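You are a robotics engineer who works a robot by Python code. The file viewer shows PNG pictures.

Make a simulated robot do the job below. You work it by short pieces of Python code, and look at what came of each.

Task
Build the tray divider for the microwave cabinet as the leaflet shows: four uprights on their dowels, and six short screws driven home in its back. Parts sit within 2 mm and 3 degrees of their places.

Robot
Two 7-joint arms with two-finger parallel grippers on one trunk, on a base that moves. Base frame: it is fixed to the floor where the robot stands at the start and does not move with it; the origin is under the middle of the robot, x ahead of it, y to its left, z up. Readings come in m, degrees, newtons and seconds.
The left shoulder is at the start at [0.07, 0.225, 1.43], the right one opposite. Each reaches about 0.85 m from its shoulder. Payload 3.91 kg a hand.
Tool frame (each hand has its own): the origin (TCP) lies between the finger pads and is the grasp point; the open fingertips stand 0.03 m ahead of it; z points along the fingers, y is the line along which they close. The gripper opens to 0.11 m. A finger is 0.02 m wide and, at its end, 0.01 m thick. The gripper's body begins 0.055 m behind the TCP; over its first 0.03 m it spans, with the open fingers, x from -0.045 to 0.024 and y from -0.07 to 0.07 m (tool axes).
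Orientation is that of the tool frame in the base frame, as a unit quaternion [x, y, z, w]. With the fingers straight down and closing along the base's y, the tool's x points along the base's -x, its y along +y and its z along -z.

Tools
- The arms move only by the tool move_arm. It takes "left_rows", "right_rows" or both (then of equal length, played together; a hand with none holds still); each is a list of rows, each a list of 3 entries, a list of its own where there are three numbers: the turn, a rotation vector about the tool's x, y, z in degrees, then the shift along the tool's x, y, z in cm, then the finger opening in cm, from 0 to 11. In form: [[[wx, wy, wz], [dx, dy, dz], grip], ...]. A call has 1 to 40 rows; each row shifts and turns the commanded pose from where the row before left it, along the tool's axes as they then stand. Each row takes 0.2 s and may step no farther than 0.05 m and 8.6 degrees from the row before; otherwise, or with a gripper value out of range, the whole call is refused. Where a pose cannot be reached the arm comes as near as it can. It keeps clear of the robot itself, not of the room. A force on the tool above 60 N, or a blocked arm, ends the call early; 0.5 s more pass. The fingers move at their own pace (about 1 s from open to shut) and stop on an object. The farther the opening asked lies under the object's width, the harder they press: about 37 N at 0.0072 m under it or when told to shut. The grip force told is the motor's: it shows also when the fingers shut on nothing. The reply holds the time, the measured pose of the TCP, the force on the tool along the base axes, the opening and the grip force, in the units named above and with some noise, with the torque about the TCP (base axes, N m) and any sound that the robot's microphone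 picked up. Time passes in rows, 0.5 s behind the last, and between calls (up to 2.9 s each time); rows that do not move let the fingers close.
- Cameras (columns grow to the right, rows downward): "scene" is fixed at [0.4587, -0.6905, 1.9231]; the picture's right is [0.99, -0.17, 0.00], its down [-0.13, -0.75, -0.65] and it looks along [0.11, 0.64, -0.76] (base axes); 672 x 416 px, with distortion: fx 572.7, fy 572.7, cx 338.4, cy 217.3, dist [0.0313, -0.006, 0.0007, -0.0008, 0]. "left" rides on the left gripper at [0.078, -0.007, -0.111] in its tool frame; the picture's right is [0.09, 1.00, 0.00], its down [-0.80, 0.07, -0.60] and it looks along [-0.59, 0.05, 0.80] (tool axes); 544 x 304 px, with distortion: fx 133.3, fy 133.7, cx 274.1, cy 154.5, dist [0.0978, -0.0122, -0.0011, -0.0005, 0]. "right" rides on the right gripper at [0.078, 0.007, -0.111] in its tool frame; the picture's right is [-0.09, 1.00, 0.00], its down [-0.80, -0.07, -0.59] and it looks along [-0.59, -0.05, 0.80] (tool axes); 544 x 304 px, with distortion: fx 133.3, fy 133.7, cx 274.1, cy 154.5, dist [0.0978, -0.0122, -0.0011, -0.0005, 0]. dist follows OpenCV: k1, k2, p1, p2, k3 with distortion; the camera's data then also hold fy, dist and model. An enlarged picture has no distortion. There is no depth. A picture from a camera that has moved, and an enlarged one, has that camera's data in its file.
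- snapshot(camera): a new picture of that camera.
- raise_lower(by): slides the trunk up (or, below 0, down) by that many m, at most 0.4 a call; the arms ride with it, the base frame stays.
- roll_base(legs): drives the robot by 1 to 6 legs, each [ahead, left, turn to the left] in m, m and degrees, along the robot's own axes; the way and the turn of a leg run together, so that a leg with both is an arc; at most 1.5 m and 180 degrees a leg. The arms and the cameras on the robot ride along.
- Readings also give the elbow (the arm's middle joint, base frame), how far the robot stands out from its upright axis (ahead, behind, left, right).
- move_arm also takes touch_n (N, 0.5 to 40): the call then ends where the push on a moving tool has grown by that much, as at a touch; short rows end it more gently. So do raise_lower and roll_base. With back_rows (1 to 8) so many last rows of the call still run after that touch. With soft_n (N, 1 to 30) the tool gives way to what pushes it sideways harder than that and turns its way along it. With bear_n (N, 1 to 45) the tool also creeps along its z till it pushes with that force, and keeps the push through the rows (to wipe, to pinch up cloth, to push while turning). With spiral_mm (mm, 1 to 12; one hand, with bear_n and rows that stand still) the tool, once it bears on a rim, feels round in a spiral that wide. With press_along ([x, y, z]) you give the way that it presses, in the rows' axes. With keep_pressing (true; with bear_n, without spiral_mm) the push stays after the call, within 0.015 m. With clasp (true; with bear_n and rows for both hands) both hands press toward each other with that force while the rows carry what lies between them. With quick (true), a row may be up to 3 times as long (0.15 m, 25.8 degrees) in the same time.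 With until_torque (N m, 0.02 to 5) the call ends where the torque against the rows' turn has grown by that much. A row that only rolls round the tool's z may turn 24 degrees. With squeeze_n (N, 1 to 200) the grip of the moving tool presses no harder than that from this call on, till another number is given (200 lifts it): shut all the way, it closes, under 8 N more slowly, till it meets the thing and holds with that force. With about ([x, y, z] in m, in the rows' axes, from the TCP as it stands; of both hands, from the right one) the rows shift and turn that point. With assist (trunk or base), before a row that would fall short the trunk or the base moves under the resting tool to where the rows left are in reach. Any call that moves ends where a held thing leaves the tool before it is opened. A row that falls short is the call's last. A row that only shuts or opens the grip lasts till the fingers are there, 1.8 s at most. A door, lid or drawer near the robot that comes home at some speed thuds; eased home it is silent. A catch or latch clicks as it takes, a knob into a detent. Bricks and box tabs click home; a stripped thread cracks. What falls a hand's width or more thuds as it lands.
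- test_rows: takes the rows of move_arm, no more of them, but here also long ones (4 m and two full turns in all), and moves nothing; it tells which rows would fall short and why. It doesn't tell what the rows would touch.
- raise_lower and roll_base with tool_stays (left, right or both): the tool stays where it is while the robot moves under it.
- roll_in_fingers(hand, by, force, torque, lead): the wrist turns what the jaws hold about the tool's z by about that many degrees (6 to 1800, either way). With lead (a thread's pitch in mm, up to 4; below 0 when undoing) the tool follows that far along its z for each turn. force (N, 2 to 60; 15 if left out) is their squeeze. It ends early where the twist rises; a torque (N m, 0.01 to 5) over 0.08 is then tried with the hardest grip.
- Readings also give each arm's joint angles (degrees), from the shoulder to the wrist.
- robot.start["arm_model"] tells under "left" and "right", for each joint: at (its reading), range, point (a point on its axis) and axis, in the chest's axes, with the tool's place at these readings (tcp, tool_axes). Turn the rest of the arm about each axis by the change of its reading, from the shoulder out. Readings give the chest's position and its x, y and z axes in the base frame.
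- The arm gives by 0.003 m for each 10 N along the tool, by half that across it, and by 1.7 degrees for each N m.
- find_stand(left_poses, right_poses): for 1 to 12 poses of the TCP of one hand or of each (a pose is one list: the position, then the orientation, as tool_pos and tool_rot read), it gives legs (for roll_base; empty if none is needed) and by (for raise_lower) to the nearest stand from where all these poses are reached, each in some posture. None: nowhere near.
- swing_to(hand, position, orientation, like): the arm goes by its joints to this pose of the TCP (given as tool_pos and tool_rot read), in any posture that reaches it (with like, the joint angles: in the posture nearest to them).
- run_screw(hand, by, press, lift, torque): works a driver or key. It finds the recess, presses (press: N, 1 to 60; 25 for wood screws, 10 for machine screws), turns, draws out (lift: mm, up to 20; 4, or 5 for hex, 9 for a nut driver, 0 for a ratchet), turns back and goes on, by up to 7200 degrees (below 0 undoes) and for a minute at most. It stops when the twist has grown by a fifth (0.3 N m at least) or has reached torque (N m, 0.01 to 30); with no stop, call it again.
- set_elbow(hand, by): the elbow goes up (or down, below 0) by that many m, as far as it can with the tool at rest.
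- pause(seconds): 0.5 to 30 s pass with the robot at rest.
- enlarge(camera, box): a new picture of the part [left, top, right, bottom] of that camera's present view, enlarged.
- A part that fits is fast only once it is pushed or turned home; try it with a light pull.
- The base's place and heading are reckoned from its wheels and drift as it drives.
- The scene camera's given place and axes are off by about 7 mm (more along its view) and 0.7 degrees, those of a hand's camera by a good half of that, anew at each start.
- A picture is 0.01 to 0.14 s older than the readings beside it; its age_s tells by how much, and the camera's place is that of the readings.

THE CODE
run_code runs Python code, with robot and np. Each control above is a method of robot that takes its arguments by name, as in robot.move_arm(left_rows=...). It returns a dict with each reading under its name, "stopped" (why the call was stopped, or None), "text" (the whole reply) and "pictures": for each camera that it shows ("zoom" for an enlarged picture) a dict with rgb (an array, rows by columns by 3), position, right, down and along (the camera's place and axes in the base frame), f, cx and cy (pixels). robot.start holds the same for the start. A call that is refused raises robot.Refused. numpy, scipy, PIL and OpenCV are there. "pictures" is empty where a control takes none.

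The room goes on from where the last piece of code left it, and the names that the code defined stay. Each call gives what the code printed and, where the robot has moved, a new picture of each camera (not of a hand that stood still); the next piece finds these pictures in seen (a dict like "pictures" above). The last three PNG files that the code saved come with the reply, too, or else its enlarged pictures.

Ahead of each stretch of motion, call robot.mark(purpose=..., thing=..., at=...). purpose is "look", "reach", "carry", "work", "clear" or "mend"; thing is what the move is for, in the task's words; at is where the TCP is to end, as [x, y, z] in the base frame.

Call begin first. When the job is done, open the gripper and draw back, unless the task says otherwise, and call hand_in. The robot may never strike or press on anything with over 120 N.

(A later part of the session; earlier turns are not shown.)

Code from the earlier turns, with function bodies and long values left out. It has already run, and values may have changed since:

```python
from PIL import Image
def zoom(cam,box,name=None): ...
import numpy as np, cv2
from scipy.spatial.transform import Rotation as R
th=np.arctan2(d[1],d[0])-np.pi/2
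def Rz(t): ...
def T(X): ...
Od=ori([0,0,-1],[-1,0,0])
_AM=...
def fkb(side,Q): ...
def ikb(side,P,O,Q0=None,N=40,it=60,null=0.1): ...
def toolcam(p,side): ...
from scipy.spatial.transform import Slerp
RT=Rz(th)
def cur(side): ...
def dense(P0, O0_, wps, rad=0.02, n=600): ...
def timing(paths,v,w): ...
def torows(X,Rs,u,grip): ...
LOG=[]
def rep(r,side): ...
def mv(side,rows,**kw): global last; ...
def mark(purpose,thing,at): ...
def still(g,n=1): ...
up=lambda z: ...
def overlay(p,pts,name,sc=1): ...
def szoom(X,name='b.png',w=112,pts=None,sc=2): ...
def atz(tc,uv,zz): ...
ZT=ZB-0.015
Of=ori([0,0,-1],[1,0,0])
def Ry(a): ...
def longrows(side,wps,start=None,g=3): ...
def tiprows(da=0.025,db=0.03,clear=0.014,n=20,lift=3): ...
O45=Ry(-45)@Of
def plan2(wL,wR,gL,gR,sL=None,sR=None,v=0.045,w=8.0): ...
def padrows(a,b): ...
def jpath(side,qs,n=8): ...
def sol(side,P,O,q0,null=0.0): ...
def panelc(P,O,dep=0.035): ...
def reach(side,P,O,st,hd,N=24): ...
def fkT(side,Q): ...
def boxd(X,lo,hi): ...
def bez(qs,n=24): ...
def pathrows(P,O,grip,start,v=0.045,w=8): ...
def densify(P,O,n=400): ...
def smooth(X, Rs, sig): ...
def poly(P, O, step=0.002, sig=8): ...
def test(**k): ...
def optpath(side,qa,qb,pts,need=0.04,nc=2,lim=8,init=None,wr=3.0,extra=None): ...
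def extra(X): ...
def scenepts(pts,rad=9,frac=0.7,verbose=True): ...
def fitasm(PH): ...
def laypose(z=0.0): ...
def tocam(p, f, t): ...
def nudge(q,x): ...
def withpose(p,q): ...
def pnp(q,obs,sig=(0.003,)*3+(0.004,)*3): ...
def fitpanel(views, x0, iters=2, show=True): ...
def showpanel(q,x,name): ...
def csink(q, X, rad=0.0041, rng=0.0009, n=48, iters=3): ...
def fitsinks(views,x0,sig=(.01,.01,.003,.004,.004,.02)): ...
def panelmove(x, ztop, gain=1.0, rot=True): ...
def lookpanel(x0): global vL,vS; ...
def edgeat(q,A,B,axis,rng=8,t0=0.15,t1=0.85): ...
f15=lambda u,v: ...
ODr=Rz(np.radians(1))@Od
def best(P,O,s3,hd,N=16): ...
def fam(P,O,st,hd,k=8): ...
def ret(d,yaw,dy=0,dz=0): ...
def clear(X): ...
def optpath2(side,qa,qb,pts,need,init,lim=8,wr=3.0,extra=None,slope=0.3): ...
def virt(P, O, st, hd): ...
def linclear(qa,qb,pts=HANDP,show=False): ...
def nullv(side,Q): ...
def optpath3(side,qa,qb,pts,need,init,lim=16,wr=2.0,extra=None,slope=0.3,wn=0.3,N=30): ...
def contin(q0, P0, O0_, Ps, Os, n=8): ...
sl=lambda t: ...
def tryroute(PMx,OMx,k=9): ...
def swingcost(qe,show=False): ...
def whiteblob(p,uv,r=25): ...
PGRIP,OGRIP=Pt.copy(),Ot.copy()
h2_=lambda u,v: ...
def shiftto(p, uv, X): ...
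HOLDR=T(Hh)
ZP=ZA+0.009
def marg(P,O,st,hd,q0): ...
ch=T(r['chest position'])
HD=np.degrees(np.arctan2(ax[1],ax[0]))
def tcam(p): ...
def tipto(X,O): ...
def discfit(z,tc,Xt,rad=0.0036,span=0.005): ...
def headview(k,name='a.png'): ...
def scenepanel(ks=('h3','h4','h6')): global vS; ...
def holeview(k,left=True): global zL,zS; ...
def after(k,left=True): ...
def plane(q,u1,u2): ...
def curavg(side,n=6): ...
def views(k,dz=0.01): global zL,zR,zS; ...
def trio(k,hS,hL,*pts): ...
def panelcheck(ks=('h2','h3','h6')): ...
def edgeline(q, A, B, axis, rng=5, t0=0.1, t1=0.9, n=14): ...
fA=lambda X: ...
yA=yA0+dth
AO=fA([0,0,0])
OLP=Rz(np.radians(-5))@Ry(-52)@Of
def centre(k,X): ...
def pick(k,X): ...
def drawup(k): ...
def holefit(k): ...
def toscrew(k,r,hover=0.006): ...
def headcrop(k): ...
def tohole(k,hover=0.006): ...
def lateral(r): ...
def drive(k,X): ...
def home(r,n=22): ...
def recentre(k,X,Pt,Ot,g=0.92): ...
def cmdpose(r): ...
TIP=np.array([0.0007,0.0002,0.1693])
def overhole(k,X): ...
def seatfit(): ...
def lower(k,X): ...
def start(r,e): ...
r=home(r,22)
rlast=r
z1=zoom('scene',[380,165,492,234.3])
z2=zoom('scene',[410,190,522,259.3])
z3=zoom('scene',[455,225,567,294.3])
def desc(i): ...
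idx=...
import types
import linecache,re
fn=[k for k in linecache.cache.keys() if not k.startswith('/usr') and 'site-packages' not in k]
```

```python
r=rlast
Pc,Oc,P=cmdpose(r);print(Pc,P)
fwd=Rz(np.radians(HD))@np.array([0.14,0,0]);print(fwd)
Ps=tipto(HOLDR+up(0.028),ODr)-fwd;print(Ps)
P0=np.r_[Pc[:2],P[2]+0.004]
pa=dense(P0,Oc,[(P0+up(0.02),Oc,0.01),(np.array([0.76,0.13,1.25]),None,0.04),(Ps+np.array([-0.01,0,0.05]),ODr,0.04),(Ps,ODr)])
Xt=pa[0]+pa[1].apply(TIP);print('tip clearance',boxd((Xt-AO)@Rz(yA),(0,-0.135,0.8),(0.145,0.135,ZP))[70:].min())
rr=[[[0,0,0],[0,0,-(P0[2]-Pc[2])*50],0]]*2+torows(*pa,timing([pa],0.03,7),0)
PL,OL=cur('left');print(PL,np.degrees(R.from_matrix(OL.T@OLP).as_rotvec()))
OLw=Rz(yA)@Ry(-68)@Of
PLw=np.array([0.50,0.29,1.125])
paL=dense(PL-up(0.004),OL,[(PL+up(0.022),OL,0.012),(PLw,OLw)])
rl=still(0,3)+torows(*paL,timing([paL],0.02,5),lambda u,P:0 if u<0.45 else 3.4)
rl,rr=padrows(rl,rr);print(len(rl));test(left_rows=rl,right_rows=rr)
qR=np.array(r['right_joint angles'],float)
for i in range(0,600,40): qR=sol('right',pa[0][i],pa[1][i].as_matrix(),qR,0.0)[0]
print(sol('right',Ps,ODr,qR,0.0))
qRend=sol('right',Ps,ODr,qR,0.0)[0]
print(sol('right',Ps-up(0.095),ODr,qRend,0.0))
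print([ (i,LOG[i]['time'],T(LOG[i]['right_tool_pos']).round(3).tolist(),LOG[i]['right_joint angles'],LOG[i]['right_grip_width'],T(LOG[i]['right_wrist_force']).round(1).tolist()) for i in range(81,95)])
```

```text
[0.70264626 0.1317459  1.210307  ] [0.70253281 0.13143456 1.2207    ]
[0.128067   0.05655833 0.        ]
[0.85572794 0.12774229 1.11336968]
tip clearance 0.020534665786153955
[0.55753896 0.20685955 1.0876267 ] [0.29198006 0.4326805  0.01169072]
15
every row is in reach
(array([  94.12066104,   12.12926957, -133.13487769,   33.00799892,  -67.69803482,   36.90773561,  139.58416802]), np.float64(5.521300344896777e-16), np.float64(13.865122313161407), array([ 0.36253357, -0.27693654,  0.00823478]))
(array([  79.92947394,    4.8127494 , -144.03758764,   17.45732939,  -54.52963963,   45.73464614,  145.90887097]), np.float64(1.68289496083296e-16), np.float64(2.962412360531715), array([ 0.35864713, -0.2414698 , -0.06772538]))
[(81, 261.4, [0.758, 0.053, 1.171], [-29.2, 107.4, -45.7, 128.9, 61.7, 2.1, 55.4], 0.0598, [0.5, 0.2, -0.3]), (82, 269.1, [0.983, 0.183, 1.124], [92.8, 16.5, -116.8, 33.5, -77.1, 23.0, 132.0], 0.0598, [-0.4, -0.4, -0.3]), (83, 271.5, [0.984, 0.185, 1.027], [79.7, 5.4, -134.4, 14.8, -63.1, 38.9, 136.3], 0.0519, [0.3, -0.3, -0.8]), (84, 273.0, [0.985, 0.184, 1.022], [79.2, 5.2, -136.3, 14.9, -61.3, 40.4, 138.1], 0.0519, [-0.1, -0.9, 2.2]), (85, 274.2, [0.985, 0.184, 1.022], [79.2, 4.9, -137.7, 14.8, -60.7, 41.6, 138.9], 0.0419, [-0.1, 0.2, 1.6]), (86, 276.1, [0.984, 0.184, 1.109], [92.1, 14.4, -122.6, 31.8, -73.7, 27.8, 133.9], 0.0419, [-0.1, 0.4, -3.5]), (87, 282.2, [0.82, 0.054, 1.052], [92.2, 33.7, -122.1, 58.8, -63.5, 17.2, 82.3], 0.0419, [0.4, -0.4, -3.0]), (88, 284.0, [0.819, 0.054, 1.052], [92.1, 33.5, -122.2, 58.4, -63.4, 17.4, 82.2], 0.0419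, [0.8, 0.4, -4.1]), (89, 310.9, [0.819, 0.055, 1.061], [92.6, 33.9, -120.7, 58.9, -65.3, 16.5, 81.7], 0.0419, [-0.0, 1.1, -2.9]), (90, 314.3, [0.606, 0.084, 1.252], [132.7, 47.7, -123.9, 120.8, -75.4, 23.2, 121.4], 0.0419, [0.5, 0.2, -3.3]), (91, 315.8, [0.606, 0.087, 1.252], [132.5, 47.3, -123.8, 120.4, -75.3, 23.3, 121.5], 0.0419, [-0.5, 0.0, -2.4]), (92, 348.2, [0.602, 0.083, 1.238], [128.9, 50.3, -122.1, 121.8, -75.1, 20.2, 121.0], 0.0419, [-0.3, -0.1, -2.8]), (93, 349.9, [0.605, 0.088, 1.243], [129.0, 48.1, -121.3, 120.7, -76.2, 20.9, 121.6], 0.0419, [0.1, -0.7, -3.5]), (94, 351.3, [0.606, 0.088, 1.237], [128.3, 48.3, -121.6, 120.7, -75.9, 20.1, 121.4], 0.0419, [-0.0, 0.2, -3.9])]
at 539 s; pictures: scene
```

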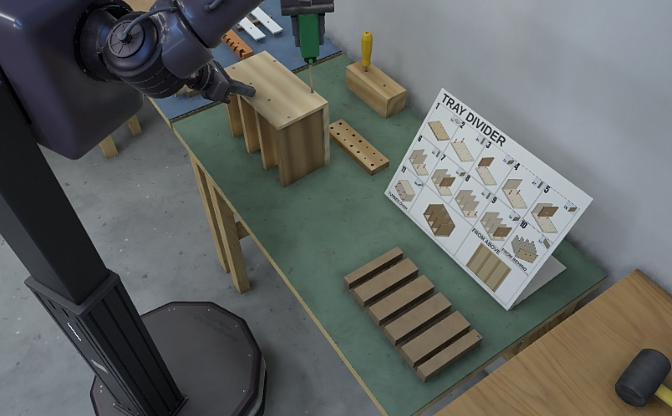

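```python
mark('carry','electric driver',Ps)
r=robot.move_arm(left_rows=rl,right_rows=rr);last=r;LOG.append(r);rep(r,'left');rep(r,'right')
print(T(r['chest position']),r['robot x, y, heading'])
zs=szoom(fA([0.07,0,1.0]),w=170)
```

```text
left stopped None | pos [0.5006 0.2879 1.1205] F [-0.8 -0.4 -0.8] M [-0.01  0.   -0.02] w 0.034 0.1 q [27.4, 39.7, -96.6, 126.4, 64.9, -42.5, -165.3] trunk 0.012
    ["left joints allow a turn about the tool's z of: [10.0, -360.0]", "right joints allow a turn about the tool's z of: [50.0, -320.0]"]
right stopped None | pos [0.8602 0.1262 1.1112] F [ 0.5 -0.3 -3. ] M [-0.02 -0.01  0.01] w 0.0416 36.3 q [93.3, 13.3, -130.0, 32.5, -69.1, 34.2, 137.2] trunk 0.012
    ["left joints allow a turn about the tool's z of: [10.0, -360.0]", "right joints allow a turn about the tool's z of: [50.0, -320.0]"]
[0.14876288 0.11100151 1.4345    ] [0.0812, 0.1602, 49.1]
at 544 s; pictures: scene, right, left, b.png
```

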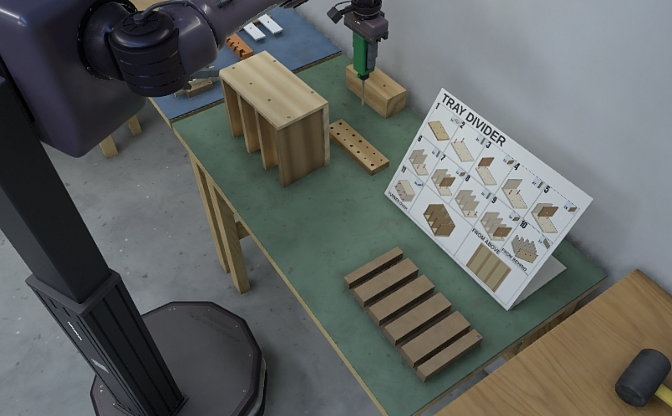

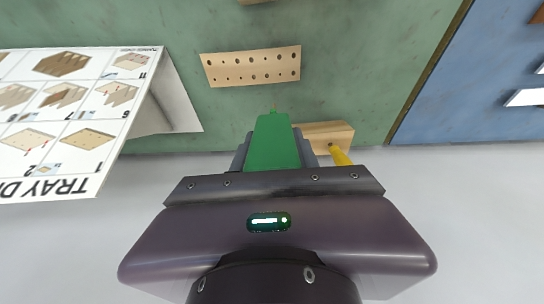

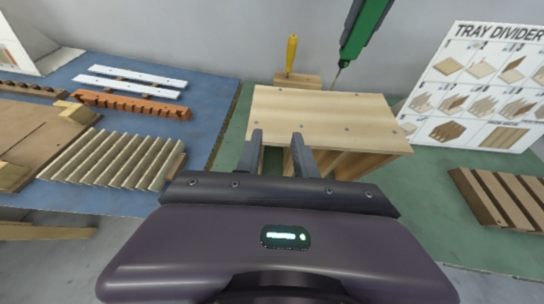

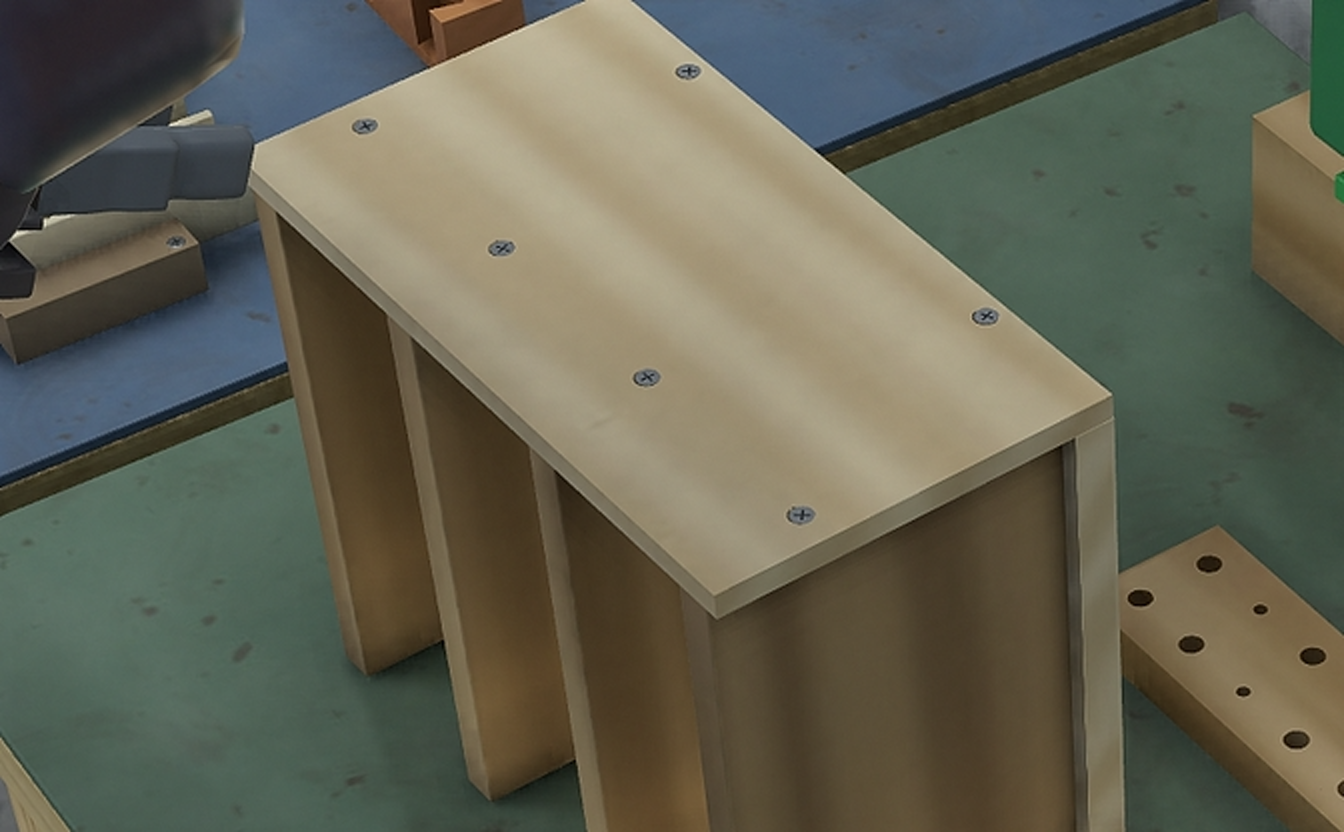

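```python
Pt,Ot=cur('right');print(Pt,np.degrees(R.from_matrix(Ot@ODr.T).as_rotvec()).round(2),'tip',Pt+Ot@TIP)
ch3,HD3=ch.copy(),HD
mark('carry','electric driver',Pt+fwd)
r=robot.roll_base(legs=[[0.137,0,0]]);last=r;LOG.append(r);rep(r,'left');rep(r,'right')
ch=T(r['chest position']);HD=r['robot x, y, heading'][2]-(np.degrees(th) if th<7 else th);Rm=Rz(np.radians(HD));print(ch,HD)
Pt,Ot=cur('right');print(Pt,np.degrees(R.from_matrix(Ot@ODr.T).as_rotvec()).round(2),'tip',Pt+Ot@TIP)
z=zoom('right',[229,72,319.67,122.67]);tc=toolcam(z,'right');Xt=(HOLDR-Pt)@Ot
overlay(tc,{'hole':Xt,'axis':np.r_[TIP[:2],Xt[2]]},'a.png',2);print(Xt)
zs=szoom(HOLDR+up(0.02),w=112)
```

```text
[0.85791788 0.12705317 1.1123931 ] [-0.01  0.08  0.19] tip [0.85698009 0.12721081 0.9430942 ]
left stopped None | pos [0.6276 0.3448 1.1223] F [-0.7  0.3  0.5] M [-0.   -0.01 -0.03] w 0.034 0.1 q [27.4, 39.8, -96.6, 126.5, 64.9, -42.5, -165.3] trunk 0.011
right stopped None | pos [0.9828 0.1824 1.1114] F [ 1.2  0.3 -3.1] M [ 0.01 -0.    0.01] w 0.0416 36.6 q [93.3, 13.4, -129.8, 32.8, -69.1, 33.9, 137.3] trunk 0.011
[0.27553635 0.16802788 1.4343    ] 23.985121172731613
[0.98286061 0.18051618 1.11058133] [-0.25  0.18  0.12] tip [0.98162653 0.17994864 0.94128521]
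[-0.00093435  0.00482098  0.19449036]
at 546 s; pictures: scene, right, left, a.png, b.png
```

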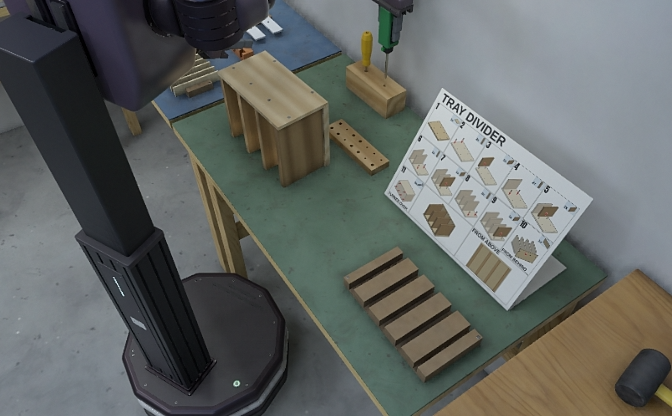

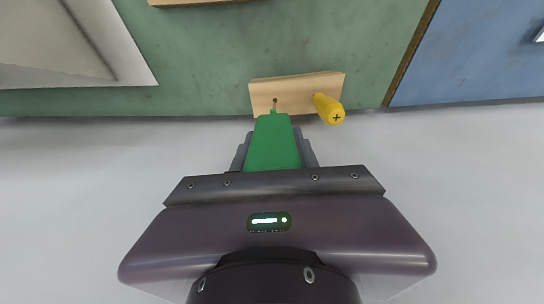

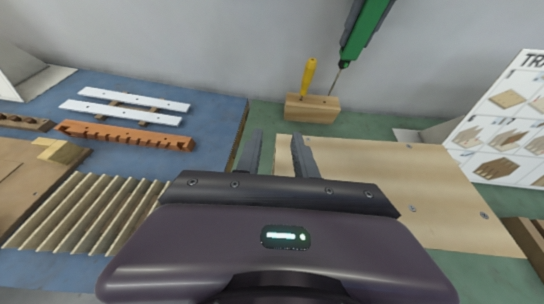

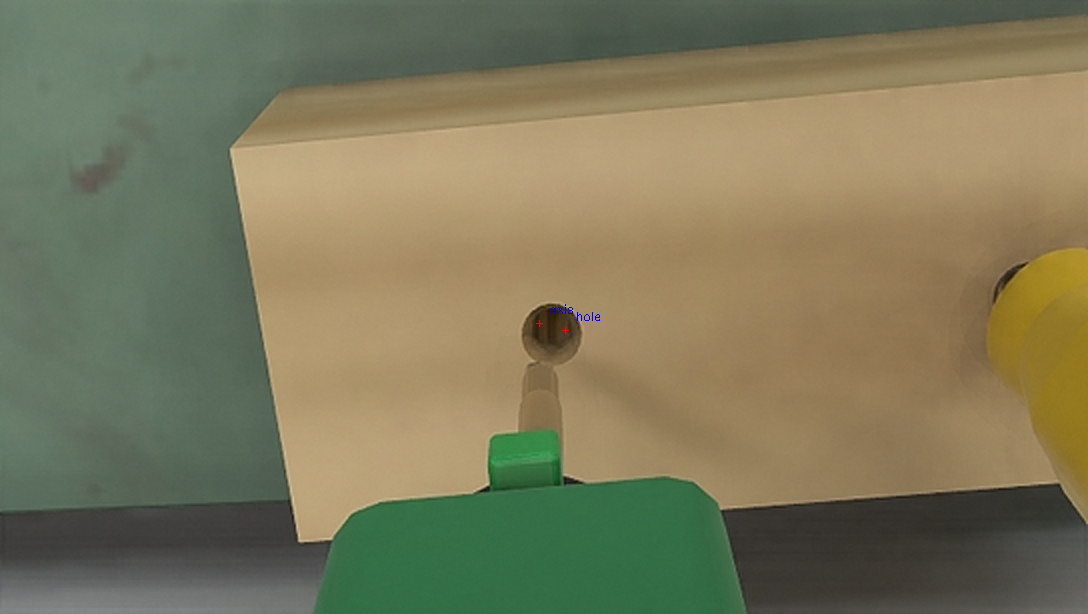

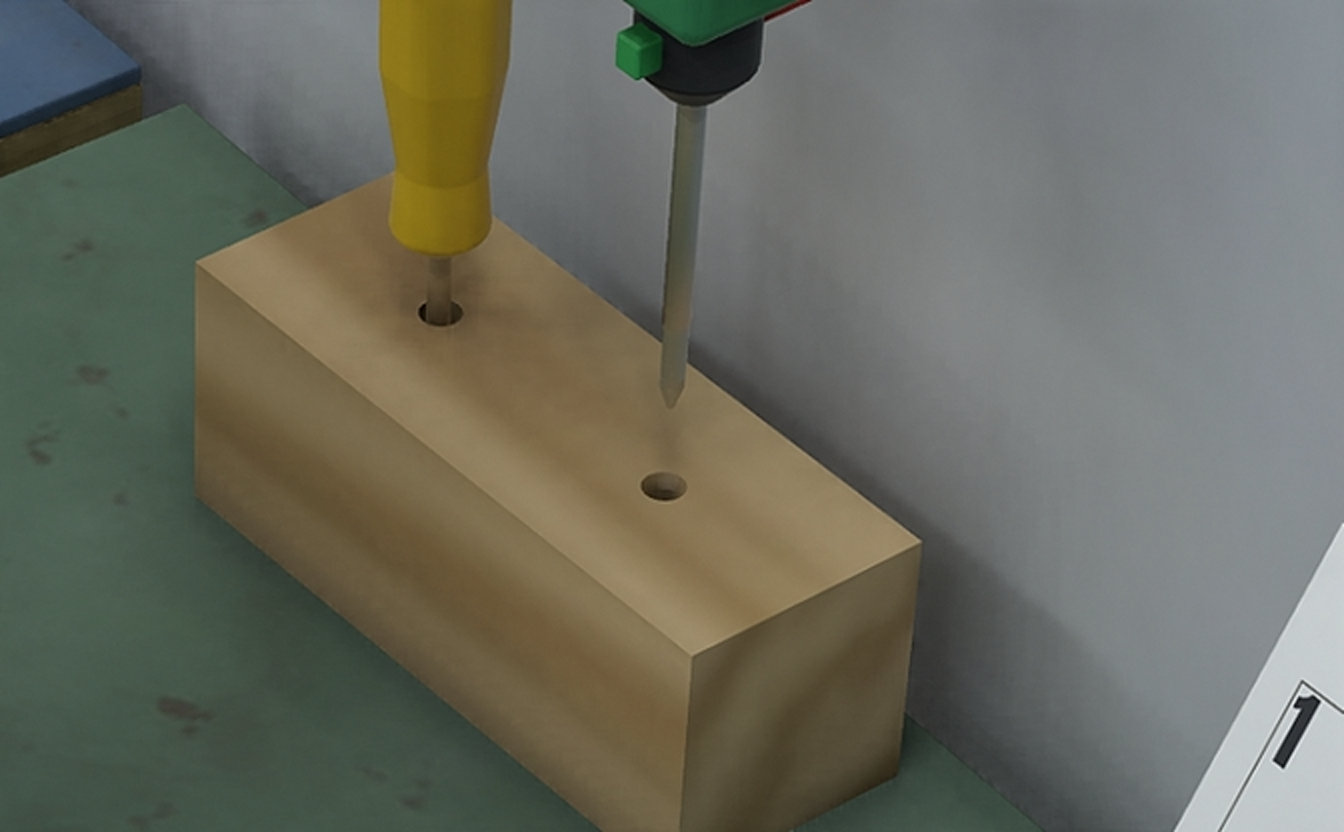

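```python
Xh=atz(tc,(551.5/2,334/2),Xt[2]);d=Xh-TIP;print((d*1000).round(2))
rowsD=[[[0,0,0],[d[0]*60,d[1]*60,0.4],0],[[0,0,0],[d[0]*40,d[1]*40,0.7],0],[[0,0,0],[0,0,0.6],0]]
test(right_rows=rowsD+[[[0,0,0],[0,0,1.0],0]]*8)
print(robot.test_rows(right_rows=rowsD+[[[0,0,0],[0,0,1.0],0]]*8).keys())
```

```text
[-2.2   2.13 25.19]
every row is in reach
dict_keys(['stopped', 'text', 'every row is in reach', 'pictures'])
at 546 s; pictures: scene
```

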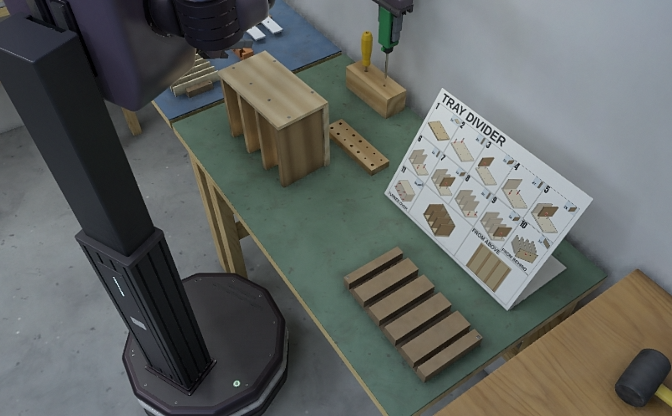

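```python
mark('carry','electric driver',PGRIP)
rows=rowsD+[[[0,0,0],[0,0,1.0],0]]*6+[[[0,0,0],[0,0,x],0] for x in (0.5,0.3,0.2,0.12,0.1,0.1,0.1,0.1,0.1)]
r=mv('right',rows,touch_n=3.5)
zs=szoom(HOLDR+up(0.04),w=160)
```

```text
right stopped stopped in row 16 (right hand): the force on the tool changed by as much as was asked; the commanded pose now lies on the row's line, as far along as the tool got | pos [0.9866 0.1843 1.0202] F [ 0.3  0.3 -3.5] M [-0.07 -0.   -0.01] w 0.0416 36.6 q [80.3, 5.1, -144.7, 17.7, -53.7, 46.4, 146.2] trunk 0.011
    ["right joints allow a turn about the tool's z of: [20.0, -320.0]", "stopped in row 16 (right hand): the force on the tool changed by as much as was asked; the commanded pose now lies on the row's line, as far along as the tool got"]
at 551 s; pictures: scene, right, b.png
```

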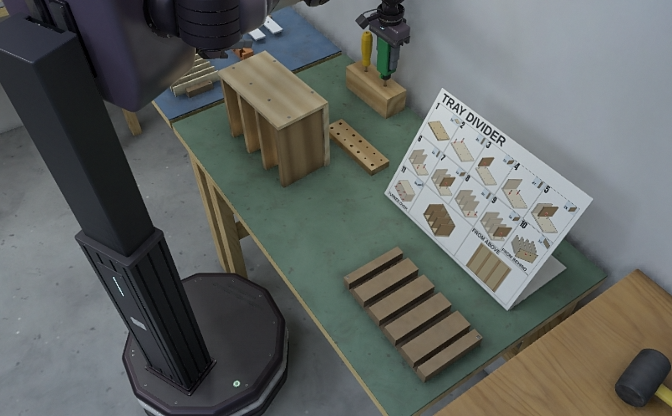

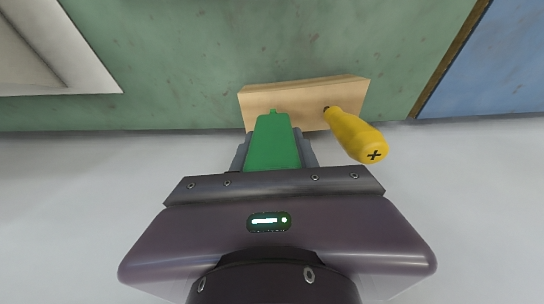

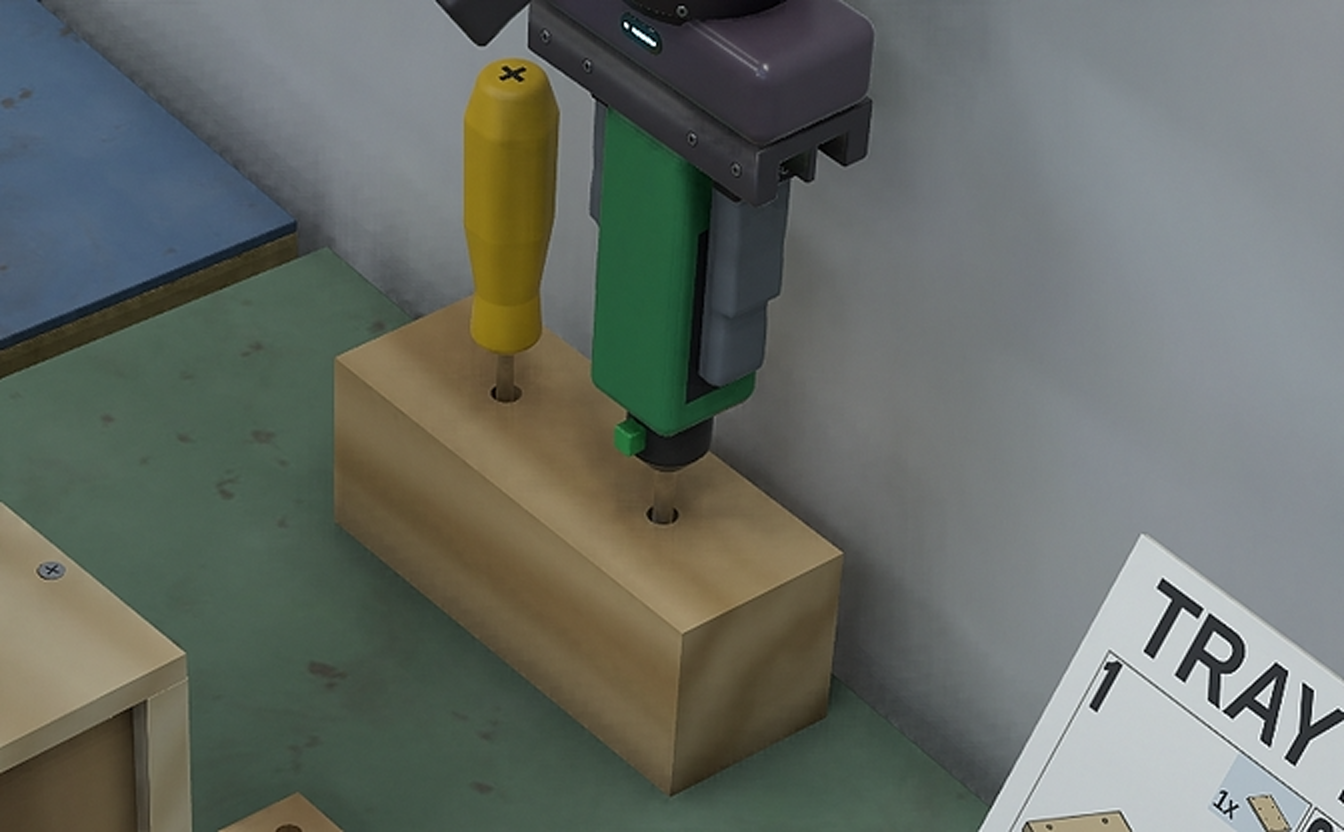

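```python
print(_AM['right']['rg'].tolist(),_AM['left']['rg'].tolist())
OA=Rz(yA)
OhU=OA@Ry(-90)@Of; OhD=OA@Ry(-90)@Od; print(OhU.round(2),OhD.round(2))
def turnposes(c0,O0_,y,da=0.0,db=0.0,n=9,clr=0.01,xg=0.048):
    # c0: grip axis point at the middle; returns poses for the hand at lateral place y
    h0=c0[2]-ZT;H=0.145-xg;out=[]
    for i in range(n+1):
        a=np.radians(90*i/n);t=i/n
        c=c0+np.array([da*t,db*t,0]);c[2]=ZT+clr+h0*np.cos(a)+H*np.sin(a)
        out.append((c+OA[:,1]*y,R.from_rotvec(OA[:,1]*a).as_matrix()@O0_))
    return out
def track(side,q,wps,st,hd,null=0.05,n=4):
    Rs_=Rz(np.radians(hd));out=[];P0,O0_=wps[0]
    for P1,O1 in wps[1:]:
        sl_=Slerp([0,1],R.from_matrix([O0_,O1]))
        for t in np.arange(1,n+1)/n:
            q,err,mar,el=ikb(side,Rs_.T@(P0+(P1-P0)*t-st),Rs_.T@sl_(t).as_matrix(),Q0=[q],null=null,it=25)
        out.append((np.round(q).astype(int).tolist(),round(float(err),4),round(float(mar)),(Rs_@el+st).round(2).tolist()));P0,O0_=P1,O1
    return out
zg=0.97;c0=fA([0.048,0,zg]);st3=np.r_[ch3[:2],1.432]
for nm,O_ in (('down',OhD),('up',OhU)):
    pre=fA([-0.05,-0.1215,zg]);
    wps=[(np.array([0.858,0.128,1.125]),ODr),(np.array([0.72,0.03,1.125]),None),(np.array([0.55,0.02,1.06]),None),(pre,O_)]
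    sl_=Slerp([0,1],R.from_matrix([ODr,O_]));wps[1]=(wps[1][0],sl_(0.3).as_matrix());wps[2]=(wps[2][0],sl_(0.75).as_matrix())
    wps+=turnposes(c0,O_,-0.1215,n=6)
    print(nm);[print('  ',x) for x in track('right',[92.8,16.5,-116.8,33.5,-77.1,23.0,132.0],wps,st3,HD3)]
pre=fA([-0.05,0.1215,zg]);wps=[(PLw,OLw),(pre,OhU)]+turnposes(c0,OhU,0.1215,n=6)
print('left');[print('  ',x) for x in track('left',r['left_joint angles'],wps,st3,HD3)]
```

```text
[[-66.0, 170.0], [-2.0, 147.0], [-147.0, 147.0], [2.0, 144.0], [-84.0, 84.0], [-115.0, 115.0], [-172.0, 172.0]] [[-66.0, 170.0], [-2.0, 147.0], [-147.0, 147.0], [2.0, 144.0], [-84.0, 84.0], [-115.0, 115.0], [-172.0, 172.0]]
[[ 0.    0.04  1.  ]
 [ 0.   -1.    0.04]
 [ 1.    0.   -0.  ]] [[-0.   -0.04  1.  ]
 [-0.    1.    0.04]
 [-1.    0.   -0.  ]]
down
   ([80, 65, -91, 113, -72, -33, 157], 0.0, 12, [0.54, -0.25, 1.41])
   ([78, 41, -146, 129, -29, -111, 172], 0.0111, 0, [0.58, -0.15, 1.37])
   ([54, 12, -146, 93, -11, -114, 169], 0.1186, 0, [0.53, -0.02, 1.25])
   ([64, 16, -146, 91, -16, -114, 172], 0.0138, 0, [0.56, -0.04, 1.29])
   ([74, 24, -146, 106, -11, -104, 163], 0.003, 0, [0.59, -0.07, 1.34])
   ([79, 36, -142, 116, -3, -90, 147], 0.0, 5, [0.59, -0.13, 1.37])
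   ([52, 56, -107, 119, 10, -77, 105], 0.0, 25, [0.52, -0.23, 1.32])
   ([-3, 42, -32, 118, -21, -76, 88], 0.0, 26, [0.38, -0.24, 1.2])
   ([-9, 11, -5, 110, -40, -85, 69], 0.0, 13, [0.3, -0.13, 1.14])
   ([-5, -2, 2, 100, -17, -95, 37], 0.002, 0, [0.29, -0.07, 1.13])
up
   ([44, 81, -58, 107, -46, 6, 172], 0.0161, 0, [0.47, -0.32, 1.39])
   ([-37, 59, -44, 120, 57, 7, 172], 0.0585, 0, [0.32, -0.34, 1.29])
   ([-41, -2, -14, 91, 31, 42, 172], 0.1386, 0, [0.13, -0.13, 1.19])
   ([-29, -2, -10, 90, 28, 31, 172], 0.1255, 0, [0.18, -0.11, 1.16])
   ([-33, -2, -16, 105, 35, 6, 172], 0.0648, 0, [0.16, -0.12, 1.17])
   ([-31, -2, -20, 114, 41, -19, 172], 0.0161, 0, [0.17, -0.11, 1.16])
   ([-23, 4, -24, 117, 51, -43, 170], 0.0, 2, [0.21, -0.12, 1.15])
   ([-15, 2, -22, 114, 61, -63, 159], 0.0, 4, [0.25, -0.1, 1.14])
   ([-4, 7, -24, 105, 74, -84, 153], 0.0, 9, [0.31, -0.1, 1.13])
   ([3, 8, -22, 93, 70, -99, 154], 0.0, 10, [0.35, -0.09, 1.14])
left
   ([9, 29, -85, 80, 63, 7, -141], 0.0, 21, [0.11, 0.48, 1.17])
   ([21, 21, -86, 69, 56, 1, -135], 0.0, 23, [0.18, 0.46, 1.16])
   ([31, 30, -94, 88, 47, -23, -134], 0.0, 32, [0.19, 0.52, 1.2])
   ([41, 36, -95, 98, 27, -41, -122], 0.0, 38, [0.21, 0.55, 1.24])
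   ([44, 36, -84, 100, -9, -50, -102], 0.0, 38, [0.22, 0.56, 1.25])
   ([44, 28, -71, 92, -45, -50, -85], 0.0, 30, [0.25, 0.53, 1.24])
   ([53, 18, -74, 76, -66, -41, -71], 0.0, 18, [0.3, 0.5, 1.26])
   ([65, 5, -91, 53, -72, -18, -66], 0.0, 7, [0.36, 0.46, 1.31])
at 551 s; pictures: none, as the robot has not moved
```

```python
import time
def btrack(side,Q,wps,st,hd,n=3,its=2,gain=0.3,soft=20):
    # many postures at once along one pose path, least motion with a push off the limits
    rg=_AM[side]['rg'];Rs_=Rz(np.radians(hd));Q=np.array(Q,float).reshape(-1,7);hist=[Q.copy()];emax=np.zeros(len(Q));P0,O0_=wps[0];els=[]
    for P1,O1 in wps[1:]:
        sl_=Slerp([0,1],R.from_matrix([O0_,O1]))
        for t in np.arange(1,n+1)/n:
            P=Rs_.T@(P0+(P1-P0)*t-st);O=Rs_.T@sl_(t).as_matrix()
            for it in range(its+1):
                p,o,pts,axs=fkb(side,Q);e=np.c_[P-p,0.3*R.from_matrix(O@o.transpose(0,2,1)).as_rotvec()]
                if it==its: break
                J=np.concatenate([np.cross(axs,p[:,None]-pts),0.3*axs],2).transpose(0,2,1);Ji=J.transpose(0,2,1)@np.linalg.inv(J@J.transpose(0,2,1)+1e-4*np.eye(6))
                push=np.radians(np.maximum(0,rg[:,0]+soft-Q)-np.maximum(0,Q-rg[:,1]+soft))*gain*(it==0)
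                Q=np.clip(Q+np.degrees(np.einsum('nij,nj->ni',Ji,e)+np.einsum('nij,nj->ni',np.eye(7)-Ji@J,push)),rg[:,0]+1,rg[:,1]-1)
            emax=np.maximum(emax,np.linalg.norm(e,axis=1));hist.append(Q.copy())
        P0,O0_=P1,O1
    Hh_=np.array(hist);mar=np.minimum(Hh_-rg[:,0],rg[:,1]-Hh_).min((0,2));mot=np.linalg.norm(np.diff(Hh_,axis=0),axis=2).sum(0)
    return Hh_,emax,mar,mot
def allsol(side,P,O,st,hd,N=60,it=50):
    rg=_AM[side]['rg'];Rs_=Rz(np.radians(hd));P=Rs_.T@(P-st);O=Rs_.T@O;mid=rg.mean(1);hw=(rg[:,1]-rg[:,0])/2
    Q=mid+hw*np.random.RandomState(1).uniform(-.85,.85,(N,7))
    for k in range(it):
        p,o,pts,axs=fkb(side,Q);e=np.c_[P-p,0.3*R.from_matrix(O@o.transpose(0,2,1)).as_rotvec()]
        J=np.concatenate([np.cross(axs,p[:,None]-pts),0.3*axs],2).transpose(0,2,1);Ji=J.transpose(0,2,1)@np.linalg.inv(J@J.transpose(0,2,1)+(2e-3 if k<15 else 1e-4)*np.eye(6))
        dq=np.degrees(np.einsum('nij,nj->ni',Ji,e));dq/=np.maximum(1,np.abs(dq).max(1,keepdims=True)/20);Q=np.clip(Q+dq,rg[:,0]+2,rg[:,1]-2)
    return Q[np.linalg.norm(e,axis=1)<1e-3]
t0=time.time()
for st,hd in (((0.148,0.111,1.432),23.8),((0.148,0.111,1.432),2.4),((0.15,0.19,1.432),2.4),((0.15,0.111,1.432),12),((0.2,0.19,1.432),2.4),((0.15,0.19,1.33),2.4),((0.275,0.168,1.432),24)):
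    st=np.array(st);print(st,hd)
    for side,y in (('left',0.1215),('right',-0.1215)):
        for nm,O_ in (('up',OhU),('down',OhD)):
            pre=fA([-0.05,y,zg]);wps=[(pre,O_)]+turnposes(c0,O_,y,n=6);wps.append((wps[-1][0]+up(0.09),wps[-1][1]))
            Q=allsol(side,pre,O_,st,hd)
            if not len(Q): print('   ',side,nm,'none');continue
            Hh_,em,mar,mot=btrack(side,Q,wps,st,hd);i=np.argmax(np.minimum(mar,20)-mot/50-em*3000)
            print('   ',side,nm,'err',em[i].round(4),'margin',mar[i].round(),'motion',mot[i].round(),Hh_[0,i].round().astype(int).tolist(),Hh_[-4,i].round().astype(int).tolist())
print(time.time()-t0)
```

```text
[0.148 0.111 1.432] 23.8
    left up err 0.0772 margin 1.0 motion 266.0 [30, 25, -119, 74, 82, -14, -128] [52, 4, -63, 50, -78, -42, -80]
    left down err 0.0773 margin 1.0 motion 266.0 [30, 25, -119, 74, 82, -14, 52] [52, 4, -63, 50, -78, -42, 100]
    right up err 0.0083 margin 1.0 motion 200.0 [-21, 12, -53, 81, 82, 16, -151] [-5, 2, -8, 100, 17, -95, -168]
    right down err 0.0 margin 2.0 motion 184.0 [-21, 12, -53, 81, 82, 16, 29] [-2, 5, -15, 97, 45, -97, -8]
[0.148 0.111 1.432] 2.4
    left up err 0.0623 margin 1.0 motion 209.0 [-37, 9, -15, 94, 21, 33, -170] [5, -1, 3, 89, -27, -95, -156]
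    left down err 0.0138 margin 1.0 motion 186.0 [-39, 0, -4, 95, 4, 34, 0] [4, -1, -1, 90, -9, -95, 10]
    right up err 0.0404 margin 1.0 motion 189.0 [-8, 11, -70, 75, 74, 12, -154] [11, -1, -26, 82, 10, -94, -163]
    right down err 0.0428 margin 1.0 motion 180.0 [-1, 13, -81, 72, 82, 3, 30] [11, -1, -29, 81, 24, -94, 5]
[0.15  0.19  1.432] 2.4
    left up err 0.0234 margin 1.0 motion 196.0 [-32, 9, -31, 91, 36, 31, -170] [5, -1, -13, 89, -4, -94, -163]
    left down err 0.0 margin 2.0 motion 184.0 [-37, 0, -19, 92, 19, 35, -1] [6, 0, -21, 88, 27, -95, -6]
    right up err 0.0199 margin 1.0 motion 196.0 [-32, 9, -32, 90, 37, 31, -170] [5, -1, -14, 89, -3, -95, -163]
    right down err 0.0 margin 2.0 motion 184.0 [-37, 0, -20, 92, 19, 35, -1] [7, 0, -22, 88, 29, -95, -7]
[0.15  0.111 1.432] 12
    left up err 0.0773 margin 1.0 motion 203.0 [-30, 14, -25, 92, 22, 29, -170] [11, -1, -8, 81, -25, -94, -156]
    left down err 0.023 margin 1.0 motion 182.0 [-34, 0, -8, 93, -4, 31, -6] [11, -1, -13, 82, -2, -93, 6]
    right up err 0.0001 margin 2.0 motion 193.0 [-11, 14, -68, 77, 82, 10, -151] [4, 0, -19, 91, 15, -95, -166]
    right down err 0.0 margin 3.0 motion 180.0 [-15, 12, -60, 79, 76, 16, 26] [7, 1, -26, 88, 42, -95, -7]
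[0.2   0.19  1.432] 2.4
    left up err 0.0001 margin 1.0 motion 200.0 [-28, 20, -51, 89, 61, 27, -157] [-4, 1, -16, 99, 0, -95, -164]
    left down err 0.0 margin 4.0 motion 181.0 [-30, 18, -47, 90, 57, 29, 21] [-2, 3, -23, 98, 27, -95, -3]
    right up err 0.0001 margin 2.0 motion 202.0 [-22, 22, -60, 86, 70, 22, -153] [-4, 1, -18, 99, 2, -95, -164]
    right down err 0.0 margin 5.0 motion 189.0 [-20, 23, -64, 86, 73, 19, 28] [-3, 3, -22, 98, 17, -95, 5]
[0.15 0.19 1.33] 2.4
    left up err 0.0667 margin 1.0 motion 201.0 [-3, 36, -81, 108, 82, -1, -162] [9, 0, -17, 102, 8, -110, -170]
    left down err 0.0766 margin 1.0 motion 186.0 [-3, 36, -81, 108, 82, 0, 18] [11, 5, -25, 101, 27, -112, -1]
    right up err 0.0685 margin 1.0 motion 198.0 [-3, 35, -81, 108, 82, 0, -162] [9, 1, -19, 102, 10, -111, -171]
    right down err 0.0807 margin 1.0 motion 180.0 [-3, 35, -81, 108, 82, 0, 18] [13, 7, -28, 100, 32, -112, -4]
[0.275 0.168 1.432] 24
    left up err 0.0055 margin 1.0 motion 220.0 [-45, 8, -23, 96, 0, 39, 170] [5, 3, -49, 93, 54, -97, 153]
    left down err 0.0 margin 4.0 motion 181.0 [-24, 28, -62, 91, 51, 30, 20] [-1, 2, -39, 97, 18, -95, 0]
    right up err 0.0369 margin 1.0 motion 229.0 [-43, 6, -43, 82, 82, 38, -145] [-32, 6, -11, 122, 25, -89, -171]
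    right down err 0.0001 margin 5.0 motion 211.0 [-47, 3, -37, 84, 75, 43, 32] [-25, 13, -21, 119, 62, -92, -15]
7.767136812210083
at 551 s; pictures: none, as the robot has not moved
```

```python
def swivel(side,Q):
    p,o,pts,_=fkb(side,Q);S=pts[:,1];E=pts[:,3];Wp=pts[:,5];n_=Wp-S;n_/=np.linalg.norm(n_,axis=1,keepdims=True)
    e=E-S;e-=(e*n_).sum(1,keepdims=True)*n_;ref=np.array([0,1.0 if side=='left' else -1.0,0]);u=ref-(n_@ref)[:,None]*n_;u/=np.linalg.norm(u,axis=1,keepdims=True);v=np.cross(n_,u)*(1 if side=='left' else -1)
    return np.degrees(np.arctan2((e*v).sum(1),(e*u).sum(1)))
def margmap(side,wps,st,hd):
    rg=_AM[side]['rg']
    for P,O in wps:
        Q=allsol(side,P,O,np.array(st),hd,N=150,it=40)
        if not len(Q): print('     none');continue
        mar=np.minimum(Q-rg[:,0],rg[:,1]-Q).min(1);sw=swivel(side,Q);i=np.argmax(mar)
        print('     best',mar[i].round(),'sw',sw[i].round(),Q[i].round().astype(int).tolist(),'range',sw.min().round(),sw.max().round())
for st,hd in (((0.148,0.111,1.432),23.8),((0.2,0.19,1.432),2.4),((0.24,0.15,1.432),12)):
    print(st,hd)
    for side,y,O_ in (('left',0.1215,OhU),('right',-0.1215,OhD)):
        pre=fA([-0.05,y,zg]);wps=[(pre,O_)]+turnposes(c0,O_,y,n=6);wps.append((wps[-1][0]+up(0.09),wps[-1][1]));print('  ',side);margmap(side,wps,st,hd)
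```

```text
(0.148, 0.111, 1.432) 23.8
   left
     best 27.0 sw -23.0 [3, 28, -75, 82, 56, 12, -145] range -79.0 13.0
     best 23.0 sw -13.0 [23, 21, -89, 69, 59, -1, -133] range -59.0 39.0
     best 32.0 sw -5.0 [32, 30, -94, 88, 47, -23, -134] range -56.0 43.0
     best 38.0 sw -1.0 [40, 36, -94, 98, 27, -41, -123] range -58.0 51.0
     best 38.0 sw 2.0 [49, 36, -90, 101, -10, -49, -96] range -63.0 63.0
     best 31.0 sw 3.0 [55, 29, -84, 93, -45, -45, -73] range -69.0 68.0
     best 21.0 sw 10.0 [62, 19, -87, 77, -63, -32, -63] range -64.0 68.0
     best 7.0 sw 11.0 [60, 5, -81, 52, -75, -26, -71] range -24.0 49.0
     best 10.0 sw 33.0 [84, 8, -106, 70, -72, 0, -49] range 16.0 59.0
   right
     best 10.0 sw -63.0 [-27, 8, -43, 83, 73, 24, 25] range -77.0 -52.0
     best 15.0 sw -60.0 [-16, 13, -42, 82, 68, 12, 25] range -81.0 -42.0
     best 20.0 sw -57.0 [-19, 19, -42, 101, 64, -9, 15] range -83.0 52.0
     best 22.0 sw -58.0 [-19, 20, -40, 111, 61, -30, 7] range -85.0 41.0
     best 28.0 sw -8.0 [29, 51, -90, 116, 56, -73, 55] range -86.0 64.0
     best 29.0 sw -22.0 [14, 48, -46, 115, -51, -71, 126] range -87.0 55.0
     best 14.0 sw -74.0 [-11, 12, -15, 111, 16, -85, 24] range -81.0 24.0
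     best 14.0 sw 7.0 [57, 46, -87, 93, -70, -23, 154] range -89.0 39.0
     best 6.0 sw 13.0 [75, 50, -95, 105, -77, -14, 166] range -86.0 23.0
(0.2, 0.19, 1.432) 2.4
   left
     best 17.0 sw -45.0 [-25, 21, -55, 88, 65, 24, -155] range -67.0 -27.0
     best 19.0 sw -39.0 [-9, 23, -61, 84, 65, 10, -151] range -68.0 -17.0
     best 17.0 sw -25.0 [0, 34, -73, 101, 67, -17, -155] range -56.0 60.0
     best 19.0 sw -16.0 [12, 41, -82, 112, 65, -41, -153] range -49.0 70.0
     best 26.0 sw -21.0 [10, 44, -71, 118, 43, -59, -144] range -83.0 53.0
     best 29.0 sw 14.0 [59, 46, -98, 115, -48, -58, -40] range -83.0 62.0
     best 27.0 sw 26.0 [74, 37, -111, 107, -57, -34, -26] range -80.0 61.0
     best 25.0 sw 32.0 [76, 30, -114, 93, -59, -13, -27] range -80.0 62.0
     best 21.0 sw 35.0 [93, 32, -118, 106, -63, -5, -18] range -78.0 62.0
   right
     best 21.0 sw -48.0 [-27, 19, -52, 88, 62, 26, 23] range -80.0 -27.0
     best 22.0 sw -43.0 [-12, 21, -57, 85, 62, 13, 25] range -80.0 -17.0
     best 28.0 sw -41.0 [-14, 27, -56, 103, 56, -9, 17] range -82.0 66.0
     best 31.0 sw -42.0 [-13, 30, -53, 113, 52, -31, 12] range -83.0 67.0
     best 27.0 sw -28.0 [4, 39, -65, 117, 47, -58, 27] range -83.0 44.0
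     best 29.0 sw 12.0 [57, 44, -95, 115, -50, -59, 140] range -82.0 49.0
     best 21.0 sw 18.0 [65, 38, -99, 106, -63, -38, 151] range -79.0 52.0
     best 19.0 sw 25.0 [70, 31, -106, 92, -65, -18, 150] range -80.0 61.0
     best 12.0 sw 26.0 [84, 33, -107, 104, -72, -10, 160] range -81.0 35.0
(0.24, 0.15, 1.432) 12
   left
     best 20.0 sw -36.0 [-23, 29, -61, 90, 64, 25, -152] range -61.0 -16.0
     best 22.0 sw -32.0 [-7, 28, -66, 87, 61, 12, -150] range -62.0 -6.0
     best 20.0 sw -16.0 [5, 39, -82, 103, 64, -15, -152] range -53.0 71.0
     best 24.0 sw -7.0 [19, 45, -93, 114, 60, -40, -148] range -84.0 35.0
     best 24.0 sw -17.0 [11, 47, -73, 120, 34, -55, -141] range -84.0 42.0
     best 26.0 sw 15.0 [60, 46, -101, 118, -41, -56, -52] range -83.0 62.0
     best 29.0 sw 29.0 [75, 35, -113, 109, -55, -34, -32] range -77.0 64.0
     best 27.0 sw 37.0 [79, 25, -119, 96, -57, -13, -31] range -77.0 65.0
     best 20.0 sw 37.0 [93, 28, -118, 108, -64, -5, -22] range -79.0 66.0
   right
     best 12.0 sw -55.0 [-34, 11, -50, 85, 72, 32, 25] range -72.0 -44.0
     best 17.0 sw -52.0 [-22, 15, -50, 87, 67, 20, 22] range -78.0 -35.0
     best 22.0 sw -51.0 [-27, 20, -50, 105, 62, 0, 11] range -81.0 -26.0
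     best 24.0 sw -53.0 [-27, 22, -48, 117, 60, -21, 3] range -82.0 53.0
     best 21.0 sw -54.0 [-22, 22, -48, 122, 63, -43, -3] range -83.0 35.0
     best 22.0 sw -36.0 [-3, 35, -60, 122, 60, -72, 15] range -82.0 71.0
     best 23.0 sw -59.0 [-16, 21, -31, 119, 14, -84, 32] range -62.0 63.0
     best 15.0 sw -65.0 [-3, 13, -38, 103, 68, -99, -20] range -83.0 38.0
     best 6.0 sw -79.0 [-12, 5, -18, 122, 4, -109, 25] range -84.0 -61.0
at 551 s; pictures: none, as the robot has not moved
```

```python
PRn,ORn=cur('right');PLn,OLn=cur('left')
def unvirt(P,O,st,hd):
    Rv=Rz(np.radians(hd-HD));return np.r_[st[:2],ch[2]]+Rv@(np.array(P)-ch),Rv@O
def route(st,hd,zg=0.97,da=0,db=0,n=8,upto=None):
    st=np.r_[st[:2],ch[2]];c0=fA([0.048,0,zg]);out={}
    for side,y,O_ in (('left',0.1215,OhU),('right',-0.1215,OhD)):
        pre=fA([-0.045,y,zg]);tp_=turnposes(c0,O_,y,da,db,n=n);tp_.append((tp_[-1][0]+up(0.10),tp_[-1][1]))
        if side=='right':
            w0=[(PRn+up(0.105),ODr)];w=[(np.array([0.68,0.02,1.14]),Ry(-20)@ODr),(np.array([0.55,0.0,1.09]),Ry(-55)@ODr),(pre+[-0.005,-0.02,0.04],OA@Ry(-80)@Od),(pre,O_)]
        else:
            w0=[(PLn,OLn)];w=[(np.array([0.52,0.33,1.12]),OLw)]*2+[(pre+[-0.005,0,0.06],OA@Ry(-80)@Of),(pre,O_)]
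        ww=w0+[virt(P,O,st,hd) for P,O in w+tp_]
        out[side+'_rows']=longrows(side,ww[:upto],g=3.4)
    return out
for st,hd in (((0.2755,0.168),24),((0.2,0.135),24),((0.148,0.111),24),((0.2,0.19),2.4),((0.2,0.15),12),((0.22,0.16),5)):
    t0=time.time();print(st,hd,robot.test_rows(**route(st,hd))['text'],round(time.time()-t0,1))
```

```text
(0.2755, 0.168) 24 left hand would fall short: row 2, 3 (row 2: joint 5, 7 at its end (1 is at the shoulder); short by 0.032 m and 0.0 degrees; another posture of the arm reaches the last pose; with assist the robot looks for a place from which the rows are in reach)
right hand would fall short: row 2, 3, 4, 5, 6, 7, 8, 9, 15 (row 2: joint 4, 7 at its end (1 is at the shoulder); short by 0.011 m and 1.0 degrees; another posture of the arm reaches the last pose; with assist the robot looks for a place from which the rows are in reach) 2.8
(0.2, 0.135) 24 right hand would fall short: row 3, 4, 5, 6, 7 (row 3: joint 4, 5, 7 at its end (1 is at the shoulder); short by 0.075 m and 19.0 degrees; another posture of the arm reaches the last pose; with assist the robot looks for a place from which the rows are in reach) 4.3
(0.148, 0.111) 24 right hand would fall short: row 4, 5, 6 (row 4: joint 3, 6 at its end (1 is at the shoulder); short by 0.043 m and 10.0 degrees; another posture of the arm reaches the last pose; with assist the robot looks for a place from which the rows are in reach) 4.2
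(0.2, 0.19) 2.4 left hand would fall short: row 2, 3, 4 (row 2: joint 5, 7 at its end (1 is at the shoulder); short by 0.076 m and 14.0 degrees; another posture of the arm reaches the last pose; with assist the robot looks for a place from which the rows are in reach)
right hand would fall short: row 3, 15 (row 3: joint 3 at its end (1 is at the shoulder); short by 0.035 m and 9.0 degrees; another posture of the arm reaches the last pose; with assist the robot looks for a place from which the rows are in reach) 3.5
(0.2, 0.15) 12 right hand would fall short: row 4, 5, 6, 7 (row 4: joint 3, 6, 7 at its end (1 is at the shoulder); short by 0.055 m and 13.0 degrees; another posture of the arm reaches the last pose; with assist the robot looks for a place from which the rows are in reach) 6.1
(0.22, 0.16) 5 left hand would fall short: row 2, 3 (row 2: joint 5, 7 at its end (1 is at the shoulder); short by 0.078 m and 10.0 degrees; another posture of the arm reaches the last pose; with assist the robot looks for a place from which the rows are in reach)
right hand would fall short: row 4, 5, 6, 7 (row 4: joint 3, 6, 7 at its end (1 is at the shoulder); short by 0.059 m and 14.0 degrees; another posture of the arm reaches the last pose; with assist the robot looks for a place from which the rows are in reach) 2.5
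at 551 s; pictures: scene
```

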